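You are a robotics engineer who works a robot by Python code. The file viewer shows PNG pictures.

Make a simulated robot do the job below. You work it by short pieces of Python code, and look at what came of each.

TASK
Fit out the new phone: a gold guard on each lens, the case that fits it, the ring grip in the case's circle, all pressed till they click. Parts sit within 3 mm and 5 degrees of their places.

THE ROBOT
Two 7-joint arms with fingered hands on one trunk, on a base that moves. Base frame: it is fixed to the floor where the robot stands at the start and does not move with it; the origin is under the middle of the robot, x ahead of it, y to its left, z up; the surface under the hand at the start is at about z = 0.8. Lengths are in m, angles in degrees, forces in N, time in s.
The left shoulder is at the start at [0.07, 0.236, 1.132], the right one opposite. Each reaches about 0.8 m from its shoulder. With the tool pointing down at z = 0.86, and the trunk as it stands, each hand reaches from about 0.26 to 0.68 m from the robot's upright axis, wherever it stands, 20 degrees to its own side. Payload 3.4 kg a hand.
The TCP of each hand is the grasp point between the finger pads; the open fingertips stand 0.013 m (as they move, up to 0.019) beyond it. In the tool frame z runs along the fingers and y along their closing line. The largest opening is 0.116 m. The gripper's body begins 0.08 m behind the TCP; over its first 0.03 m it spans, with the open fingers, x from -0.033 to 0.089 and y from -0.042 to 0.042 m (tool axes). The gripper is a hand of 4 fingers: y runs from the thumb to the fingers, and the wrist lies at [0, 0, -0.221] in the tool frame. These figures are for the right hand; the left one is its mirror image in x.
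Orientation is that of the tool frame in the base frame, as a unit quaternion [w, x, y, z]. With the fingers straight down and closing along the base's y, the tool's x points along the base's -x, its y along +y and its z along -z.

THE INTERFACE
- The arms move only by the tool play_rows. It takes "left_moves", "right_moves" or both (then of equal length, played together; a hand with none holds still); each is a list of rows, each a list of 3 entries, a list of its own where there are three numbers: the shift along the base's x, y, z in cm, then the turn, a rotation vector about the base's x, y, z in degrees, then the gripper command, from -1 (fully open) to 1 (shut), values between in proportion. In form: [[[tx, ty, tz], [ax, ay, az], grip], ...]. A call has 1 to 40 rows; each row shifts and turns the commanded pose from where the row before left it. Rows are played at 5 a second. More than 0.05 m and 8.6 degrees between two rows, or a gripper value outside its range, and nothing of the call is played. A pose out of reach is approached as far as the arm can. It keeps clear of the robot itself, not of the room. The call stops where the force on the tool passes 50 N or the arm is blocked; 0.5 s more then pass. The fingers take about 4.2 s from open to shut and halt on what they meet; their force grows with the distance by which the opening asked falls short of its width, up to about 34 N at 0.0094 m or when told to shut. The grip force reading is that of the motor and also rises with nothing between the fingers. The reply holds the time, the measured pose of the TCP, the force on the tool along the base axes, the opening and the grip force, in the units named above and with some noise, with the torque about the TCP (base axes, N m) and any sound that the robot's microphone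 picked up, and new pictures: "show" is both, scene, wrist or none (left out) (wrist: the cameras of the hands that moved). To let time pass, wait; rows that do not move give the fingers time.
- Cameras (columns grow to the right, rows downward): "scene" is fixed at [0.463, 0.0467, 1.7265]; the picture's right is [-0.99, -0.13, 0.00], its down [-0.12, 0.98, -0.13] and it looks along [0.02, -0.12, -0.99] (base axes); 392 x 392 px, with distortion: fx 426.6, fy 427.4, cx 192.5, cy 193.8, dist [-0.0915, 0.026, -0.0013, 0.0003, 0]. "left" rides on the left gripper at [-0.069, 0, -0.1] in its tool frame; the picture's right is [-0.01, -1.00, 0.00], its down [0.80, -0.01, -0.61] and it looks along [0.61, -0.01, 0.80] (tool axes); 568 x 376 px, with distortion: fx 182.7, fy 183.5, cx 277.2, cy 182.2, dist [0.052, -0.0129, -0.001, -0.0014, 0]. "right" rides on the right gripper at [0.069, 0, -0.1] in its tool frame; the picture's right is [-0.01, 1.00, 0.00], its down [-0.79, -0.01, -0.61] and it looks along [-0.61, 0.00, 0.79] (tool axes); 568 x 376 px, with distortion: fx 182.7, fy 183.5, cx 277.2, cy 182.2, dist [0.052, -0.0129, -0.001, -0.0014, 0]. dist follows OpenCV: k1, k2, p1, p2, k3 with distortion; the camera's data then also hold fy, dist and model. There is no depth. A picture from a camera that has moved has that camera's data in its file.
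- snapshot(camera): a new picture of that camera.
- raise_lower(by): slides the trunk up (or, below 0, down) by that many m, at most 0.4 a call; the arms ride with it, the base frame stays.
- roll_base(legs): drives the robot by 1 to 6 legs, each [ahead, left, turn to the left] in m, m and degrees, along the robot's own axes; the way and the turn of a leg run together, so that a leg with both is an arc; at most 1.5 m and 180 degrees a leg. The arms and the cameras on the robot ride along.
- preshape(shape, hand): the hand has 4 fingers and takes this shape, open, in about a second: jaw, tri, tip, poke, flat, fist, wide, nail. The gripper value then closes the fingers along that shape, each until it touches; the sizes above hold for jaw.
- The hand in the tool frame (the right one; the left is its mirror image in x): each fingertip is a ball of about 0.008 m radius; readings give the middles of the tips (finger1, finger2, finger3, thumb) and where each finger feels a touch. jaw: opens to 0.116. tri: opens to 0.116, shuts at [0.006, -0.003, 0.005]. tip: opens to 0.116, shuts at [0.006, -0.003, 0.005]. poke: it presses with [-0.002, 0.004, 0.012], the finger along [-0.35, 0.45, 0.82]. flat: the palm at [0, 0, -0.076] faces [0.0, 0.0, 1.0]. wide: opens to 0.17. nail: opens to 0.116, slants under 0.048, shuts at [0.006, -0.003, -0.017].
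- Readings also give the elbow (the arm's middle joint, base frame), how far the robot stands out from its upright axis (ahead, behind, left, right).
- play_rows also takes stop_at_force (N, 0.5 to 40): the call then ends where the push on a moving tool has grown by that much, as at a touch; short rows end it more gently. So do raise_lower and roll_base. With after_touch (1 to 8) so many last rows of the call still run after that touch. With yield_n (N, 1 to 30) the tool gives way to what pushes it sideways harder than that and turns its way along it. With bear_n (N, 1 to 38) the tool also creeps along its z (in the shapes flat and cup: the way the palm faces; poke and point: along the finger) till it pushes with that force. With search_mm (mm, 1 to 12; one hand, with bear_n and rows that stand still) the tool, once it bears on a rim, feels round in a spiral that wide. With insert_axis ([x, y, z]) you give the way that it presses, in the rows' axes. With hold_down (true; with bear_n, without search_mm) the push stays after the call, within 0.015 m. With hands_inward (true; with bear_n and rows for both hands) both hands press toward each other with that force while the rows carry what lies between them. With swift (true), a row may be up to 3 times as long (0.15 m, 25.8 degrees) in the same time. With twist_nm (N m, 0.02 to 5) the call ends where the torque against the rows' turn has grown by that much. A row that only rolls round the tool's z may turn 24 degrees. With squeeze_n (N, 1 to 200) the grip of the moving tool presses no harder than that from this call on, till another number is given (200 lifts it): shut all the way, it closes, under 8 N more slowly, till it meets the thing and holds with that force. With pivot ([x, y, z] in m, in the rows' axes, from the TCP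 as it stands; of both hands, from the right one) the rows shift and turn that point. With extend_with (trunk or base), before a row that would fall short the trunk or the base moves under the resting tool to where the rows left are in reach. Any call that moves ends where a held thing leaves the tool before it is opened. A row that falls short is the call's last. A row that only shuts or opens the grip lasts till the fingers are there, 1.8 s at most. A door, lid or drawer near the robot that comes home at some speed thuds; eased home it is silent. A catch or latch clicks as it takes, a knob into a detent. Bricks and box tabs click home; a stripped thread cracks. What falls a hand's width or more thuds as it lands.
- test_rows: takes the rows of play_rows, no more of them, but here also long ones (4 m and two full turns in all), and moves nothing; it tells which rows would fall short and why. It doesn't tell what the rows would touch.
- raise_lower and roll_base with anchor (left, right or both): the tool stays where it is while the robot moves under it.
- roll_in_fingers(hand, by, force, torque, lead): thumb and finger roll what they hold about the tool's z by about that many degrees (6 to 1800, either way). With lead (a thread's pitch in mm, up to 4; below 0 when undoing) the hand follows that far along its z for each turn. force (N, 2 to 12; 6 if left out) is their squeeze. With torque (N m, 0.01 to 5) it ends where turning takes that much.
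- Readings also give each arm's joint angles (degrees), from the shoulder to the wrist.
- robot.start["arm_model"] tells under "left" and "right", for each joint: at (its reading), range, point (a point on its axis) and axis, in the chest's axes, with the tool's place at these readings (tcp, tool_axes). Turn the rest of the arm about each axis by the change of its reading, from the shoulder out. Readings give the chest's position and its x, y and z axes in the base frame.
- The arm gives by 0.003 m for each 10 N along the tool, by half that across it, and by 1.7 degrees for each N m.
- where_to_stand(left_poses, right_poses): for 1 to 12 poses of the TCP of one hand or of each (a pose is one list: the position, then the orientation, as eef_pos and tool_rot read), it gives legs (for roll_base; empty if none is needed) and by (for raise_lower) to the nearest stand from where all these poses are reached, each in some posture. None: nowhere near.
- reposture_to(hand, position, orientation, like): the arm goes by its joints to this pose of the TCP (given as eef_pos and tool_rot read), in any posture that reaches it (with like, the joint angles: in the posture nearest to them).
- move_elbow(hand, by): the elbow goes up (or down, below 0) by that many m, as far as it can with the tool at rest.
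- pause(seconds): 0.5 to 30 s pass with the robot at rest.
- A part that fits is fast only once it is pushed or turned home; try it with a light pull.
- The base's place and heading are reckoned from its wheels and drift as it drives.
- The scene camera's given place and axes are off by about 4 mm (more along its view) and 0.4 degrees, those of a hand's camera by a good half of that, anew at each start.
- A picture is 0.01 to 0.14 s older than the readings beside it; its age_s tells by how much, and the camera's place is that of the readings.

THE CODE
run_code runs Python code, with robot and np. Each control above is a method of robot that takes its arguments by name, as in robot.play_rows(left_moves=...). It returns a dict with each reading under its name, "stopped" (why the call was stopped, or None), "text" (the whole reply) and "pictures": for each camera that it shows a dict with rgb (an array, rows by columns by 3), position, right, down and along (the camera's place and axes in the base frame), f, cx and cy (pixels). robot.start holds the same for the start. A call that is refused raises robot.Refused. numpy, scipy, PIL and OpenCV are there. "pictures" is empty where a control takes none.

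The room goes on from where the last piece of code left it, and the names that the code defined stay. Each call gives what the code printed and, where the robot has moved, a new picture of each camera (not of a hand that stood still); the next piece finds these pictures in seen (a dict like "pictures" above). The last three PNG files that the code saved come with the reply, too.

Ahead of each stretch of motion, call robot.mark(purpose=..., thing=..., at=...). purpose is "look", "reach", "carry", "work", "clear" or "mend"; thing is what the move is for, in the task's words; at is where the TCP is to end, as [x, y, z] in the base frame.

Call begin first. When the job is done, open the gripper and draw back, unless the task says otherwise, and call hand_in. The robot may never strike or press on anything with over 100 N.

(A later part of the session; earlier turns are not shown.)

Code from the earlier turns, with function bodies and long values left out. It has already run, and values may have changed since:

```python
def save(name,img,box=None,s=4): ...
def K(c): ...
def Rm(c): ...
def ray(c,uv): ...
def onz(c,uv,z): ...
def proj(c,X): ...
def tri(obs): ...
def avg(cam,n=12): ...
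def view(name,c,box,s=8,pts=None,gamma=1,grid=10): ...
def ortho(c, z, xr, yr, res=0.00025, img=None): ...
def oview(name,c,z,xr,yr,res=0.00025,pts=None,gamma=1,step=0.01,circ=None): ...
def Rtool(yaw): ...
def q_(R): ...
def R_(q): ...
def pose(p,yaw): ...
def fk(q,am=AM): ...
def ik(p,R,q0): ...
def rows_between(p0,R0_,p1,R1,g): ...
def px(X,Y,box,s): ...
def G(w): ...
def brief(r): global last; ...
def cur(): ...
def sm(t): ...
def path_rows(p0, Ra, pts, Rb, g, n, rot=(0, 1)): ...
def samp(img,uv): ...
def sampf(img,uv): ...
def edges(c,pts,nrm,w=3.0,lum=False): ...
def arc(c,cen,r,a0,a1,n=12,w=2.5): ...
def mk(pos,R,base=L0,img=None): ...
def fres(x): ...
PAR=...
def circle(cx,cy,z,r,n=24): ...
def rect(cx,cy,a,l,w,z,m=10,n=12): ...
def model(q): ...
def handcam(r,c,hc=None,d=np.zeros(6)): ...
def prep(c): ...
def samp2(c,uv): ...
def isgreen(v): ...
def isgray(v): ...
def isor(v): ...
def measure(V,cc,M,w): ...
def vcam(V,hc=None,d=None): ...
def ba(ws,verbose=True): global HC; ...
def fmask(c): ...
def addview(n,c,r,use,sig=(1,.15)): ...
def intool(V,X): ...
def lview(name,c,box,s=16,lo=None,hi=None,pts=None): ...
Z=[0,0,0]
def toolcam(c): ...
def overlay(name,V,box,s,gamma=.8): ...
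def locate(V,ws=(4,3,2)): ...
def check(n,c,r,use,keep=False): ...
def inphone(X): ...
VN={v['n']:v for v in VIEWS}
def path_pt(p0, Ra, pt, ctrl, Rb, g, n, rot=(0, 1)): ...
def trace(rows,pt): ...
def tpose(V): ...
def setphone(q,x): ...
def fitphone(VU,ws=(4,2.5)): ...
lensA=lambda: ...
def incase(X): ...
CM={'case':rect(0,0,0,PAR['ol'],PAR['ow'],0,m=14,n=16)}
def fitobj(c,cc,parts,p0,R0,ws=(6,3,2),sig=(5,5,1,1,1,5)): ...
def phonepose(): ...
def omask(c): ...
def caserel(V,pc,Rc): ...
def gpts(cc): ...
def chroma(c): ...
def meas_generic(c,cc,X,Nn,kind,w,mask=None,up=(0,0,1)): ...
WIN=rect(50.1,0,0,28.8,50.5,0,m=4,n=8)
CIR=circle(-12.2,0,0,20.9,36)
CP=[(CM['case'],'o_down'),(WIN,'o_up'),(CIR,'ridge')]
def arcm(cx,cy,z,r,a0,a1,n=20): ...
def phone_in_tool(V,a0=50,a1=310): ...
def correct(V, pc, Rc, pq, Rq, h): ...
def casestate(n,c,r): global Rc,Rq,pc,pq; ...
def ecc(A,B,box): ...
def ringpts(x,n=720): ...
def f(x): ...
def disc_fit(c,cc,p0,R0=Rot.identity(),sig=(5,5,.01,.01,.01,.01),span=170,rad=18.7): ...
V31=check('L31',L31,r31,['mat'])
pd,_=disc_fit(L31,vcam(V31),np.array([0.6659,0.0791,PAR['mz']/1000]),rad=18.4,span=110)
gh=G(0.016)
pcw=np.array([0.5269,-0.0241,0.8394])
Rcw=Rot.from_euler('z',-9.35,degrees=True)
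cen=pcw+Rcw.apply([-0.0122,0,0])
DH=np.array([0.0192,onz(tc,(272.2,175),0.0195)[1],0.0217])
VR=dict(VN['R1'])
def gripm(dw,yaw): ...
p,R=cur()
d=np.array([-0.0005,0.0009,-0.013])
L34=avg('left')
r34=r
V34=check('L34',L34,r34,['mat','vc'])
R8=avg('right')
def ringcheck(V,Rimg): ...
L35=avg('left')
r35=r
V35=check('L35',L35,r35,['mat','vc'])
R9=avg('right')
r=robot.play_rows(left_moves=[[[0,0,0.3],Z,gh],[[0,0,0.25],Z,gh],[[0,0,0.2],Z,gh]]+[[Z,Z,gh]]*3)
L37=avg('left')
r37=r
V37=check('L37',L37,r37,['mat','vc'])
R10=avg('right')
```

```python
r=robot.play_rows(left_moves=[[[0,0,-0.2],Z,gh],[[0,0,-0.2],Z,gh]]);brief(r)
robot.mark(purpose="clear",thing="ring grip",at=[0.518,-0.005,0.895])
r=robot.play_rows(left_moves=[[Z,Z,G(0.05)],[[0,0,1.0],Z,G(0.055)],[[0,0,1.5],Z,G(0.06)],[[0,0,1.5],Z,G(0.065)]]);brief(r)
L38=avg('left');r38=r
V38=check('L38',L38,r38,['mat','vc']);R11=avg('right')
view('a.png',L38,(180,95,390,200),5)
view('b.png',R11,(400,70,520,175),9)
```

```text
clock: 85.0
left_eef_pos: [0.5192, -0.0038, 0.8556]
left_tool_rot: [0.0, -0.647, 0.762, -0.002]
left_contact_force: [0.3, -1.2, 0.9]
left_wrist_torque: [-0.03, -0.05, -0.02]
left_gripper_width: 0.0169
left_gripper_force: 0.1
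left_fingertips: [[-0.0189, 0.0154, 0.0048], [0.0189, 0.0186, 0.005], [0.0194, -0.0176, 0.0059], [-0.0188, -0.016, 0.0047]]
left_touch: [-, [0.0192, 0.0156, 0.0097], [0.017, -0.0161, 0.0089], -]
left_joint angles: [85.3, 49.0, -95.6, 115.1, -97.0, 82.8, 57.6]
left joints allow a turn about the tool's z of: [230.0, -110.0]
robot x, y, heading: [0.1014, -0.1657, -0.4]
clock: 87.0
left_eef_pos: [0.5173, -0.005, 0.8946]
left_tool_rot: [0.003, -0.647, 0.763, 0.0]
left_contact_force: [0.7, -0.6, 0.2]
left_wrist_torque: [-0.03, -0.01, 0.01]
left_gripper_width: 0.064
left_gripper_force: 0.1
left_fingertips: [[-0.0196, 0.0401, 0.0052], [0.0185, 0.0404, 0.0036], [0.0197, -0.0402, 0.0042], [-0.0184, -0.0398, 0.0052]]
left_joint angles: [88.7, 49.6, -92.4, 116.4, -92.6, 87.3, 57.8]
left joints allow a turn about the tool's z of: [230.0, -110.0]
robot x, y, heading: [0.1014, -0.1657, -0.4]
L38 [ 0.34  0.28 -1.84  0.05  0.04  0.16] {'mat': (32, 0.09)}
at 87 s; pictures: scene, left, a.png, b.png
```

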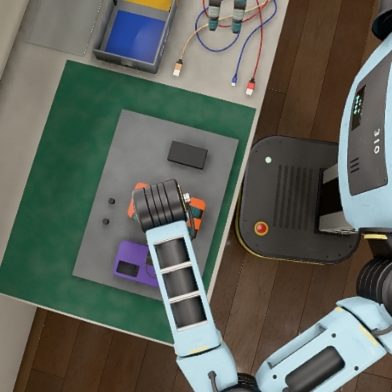

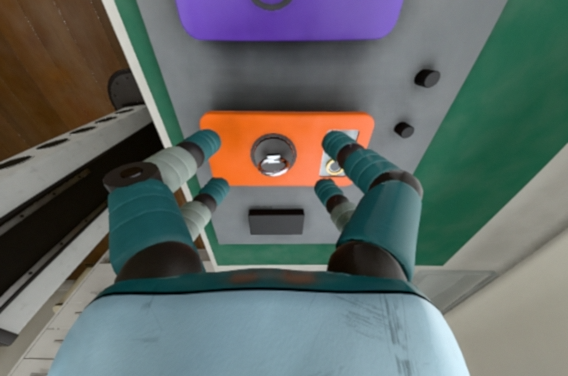

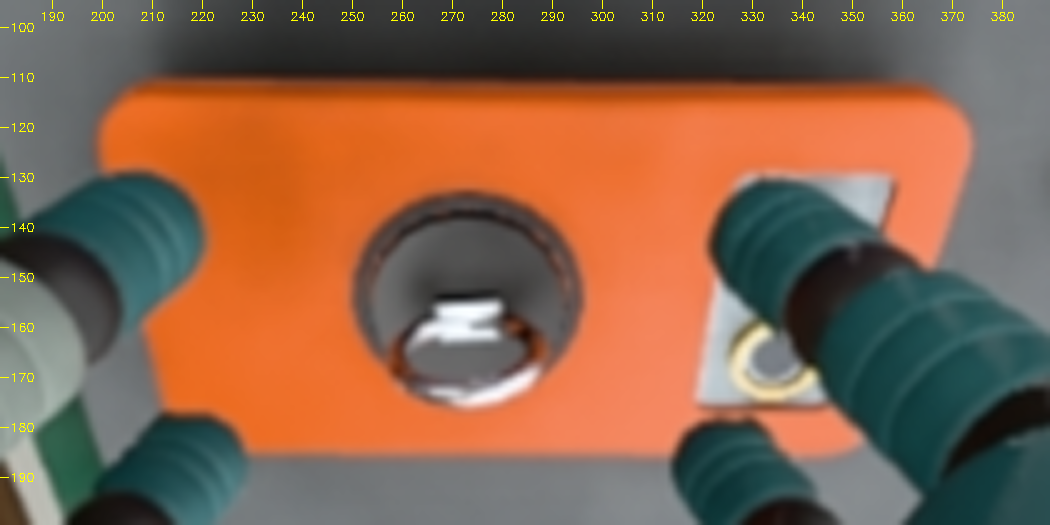

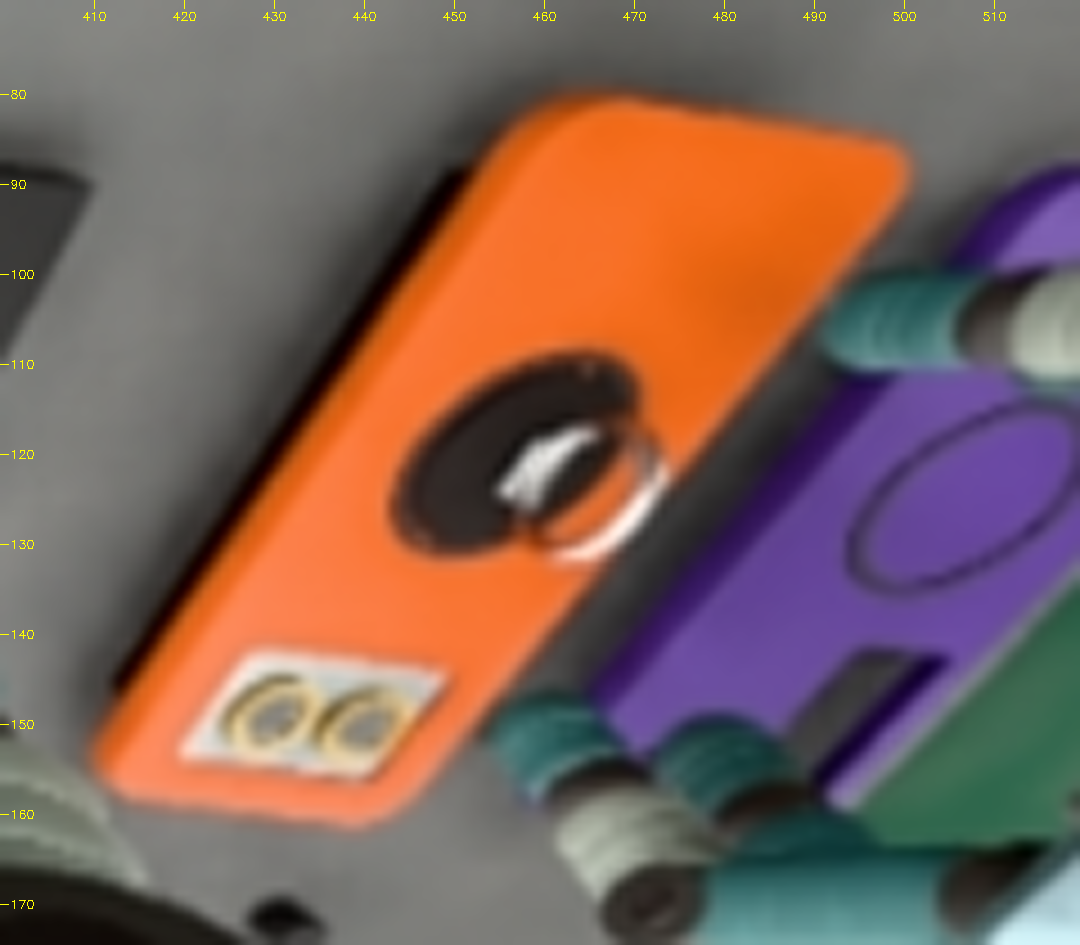

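```python
tgt=np.array([0.53,0.11,1.01])
robot.mark(purpose="clear",thing="phone",at=tgt.tolist())
p,R=cur();rows=path_rows(p,R,[p+[0,0.01,0.08],tgt],R,(G(0.065),-1),10)
t=robot.test_rows(left_moves=rows)['text'];print(t)
if t.startswith('every'):
    r=robot.play_rows(left_moves=rows);brief(r)
S8=avg('scene');L39=avg('left')
VS=dict(VN['S0']);VS['c']=S8;VS['d']=VS['d'].copy();VS['use']=['mat'];VS['sig']=(.1,5);locate(VS)
pcs,Rcs_=fitobj(S8,vcam(VS),[(CM['case'],'o_down'),(WIN,'o_up')],pcw,Rcw,ws=(3,1.2),sig=(5,5,.2,.1,.1,2));print(pcs,Rcs_.as_rotvec(degrees=True))
view('a.png',S8,(115,170,220,245),10,pts=np.concatenate([proj(vcam(VS),pcs+Rcs_.apply(P_[0][0])) for P_ in CP]))
cc=vcam(V38)
a,b=fitobj(L38,cc,[(arcm(-12.2,0,0,22.2,-30,210,40),'up')],pcs,Rcs_,ws=(3,1.5),sig=(3,3,.01,.01,.01,.01))
c0=a+b.apply([-0.0122,0,0]);print('circle',c0,'hinge top',onz(cc,(273.2,158.8),c0[2]+0.0075))
c31=vcam(V31);print('hinge top on mat',onz(c31,(272.0,179.0),PAR['mz']/1000+0.0075),pd)
view('b.png',L38,(243,125,303,183),16,pts=proj(cc,gripm(c0*1000,-7)),gamma=.7)
```

```text
every row is in reach
left fingertips at the last pose, as now bent (base frame): [[0.494, 0.135, 1.005], [0.488, 0.098, 1.006], [0.567, 0.085, 1.006], [0.573, 0.123, 1.005]]
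clock: 90.0
left_eef_pos: [0.5306, 0.1115, 1.0092]
left_tool_rot: [0.001, -0.648, 0.762, -0.001]
left_contact_force: [-1.2, -0.4, -0.1]
left_wrist_torque: [-0.04, -0.03, -0.04]
left_gripper_width: 0.1158
left_gripper_force: 0.0
left_fingertips: [[-0.0185, 0.0665, 0.0046], [0.0188, 0.066, 0.0036], [0.0188, -0.0654, 0.004], [-0.0188, -0.0659, 0.0053]]
left_joint angles: [98.1, 65.3, -82.2, 111.8, -81.3, 102.5, 38.6]
left joints allow a turn about the tool's z of: [210.0, -130.0]
robot x, y, heading: [0.1014, -0.1657, -0.4]
S0 [-2.53  0.23 -1.01  0.31 -0.11 -0.09] {'mat': (65, 0.09)}
fit [ 0.13  1.9   0.01 -0.   -0.    0.38] [(64, 0.06, -0.03), (32, 0.12, -0.11)]
[ 0.5270294  -0.02219811  0.83940557] [-2.76492236e-03 -3.59604060e-04 -8.96846405e+00]
fit [ 0.26 -0.79  0.   -0.    0.    0.  ] [(40, 0.1, -0.09)]
circle [ 0.51524345 -0.02108649  0.83940562] hinge top [ 0.51540726 -0.02113689  0.84690562]
hinge top on mat [0.66555424 0.07849044 0.81410794] [0.66435007 0.07943513 0.80660802]
at 90 s; pictures: scene, left, a.png, b.png
```

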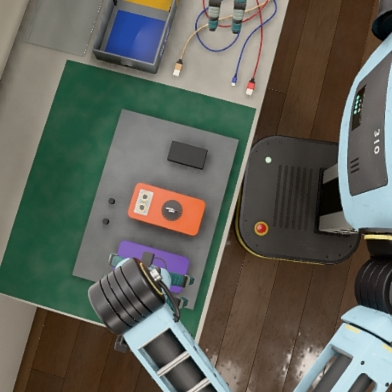

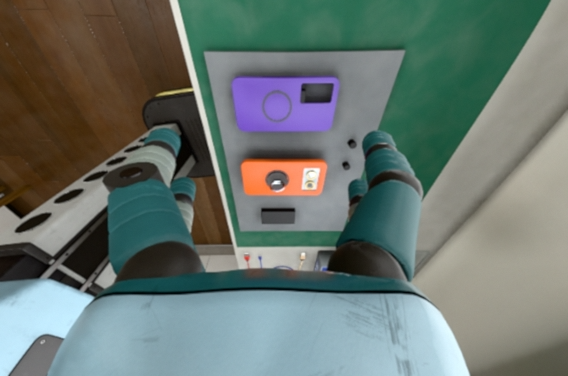

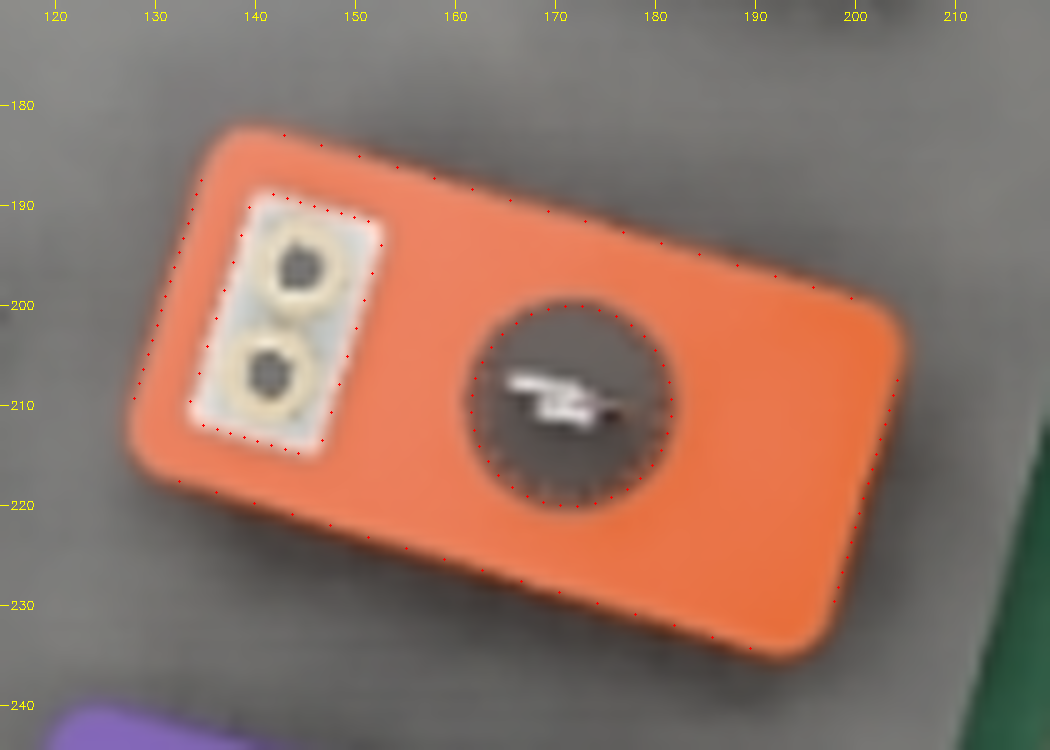

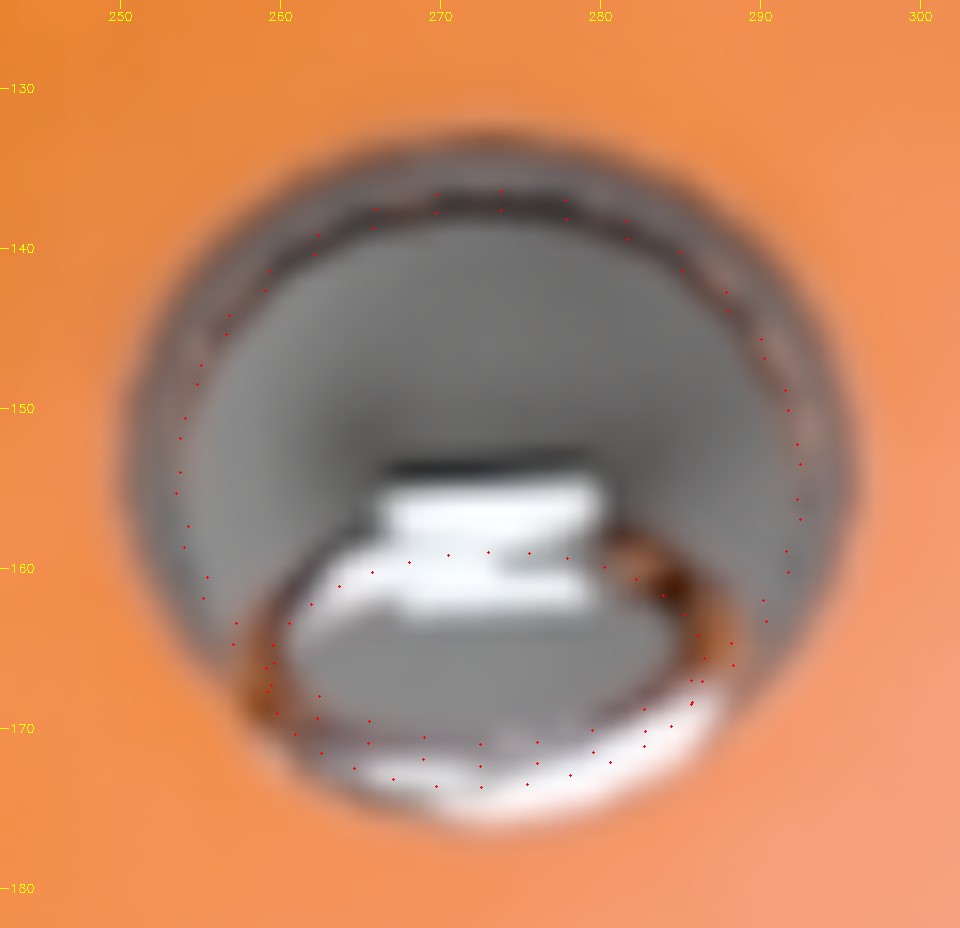

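Request:
hand_in()

```text
Handed in.
```

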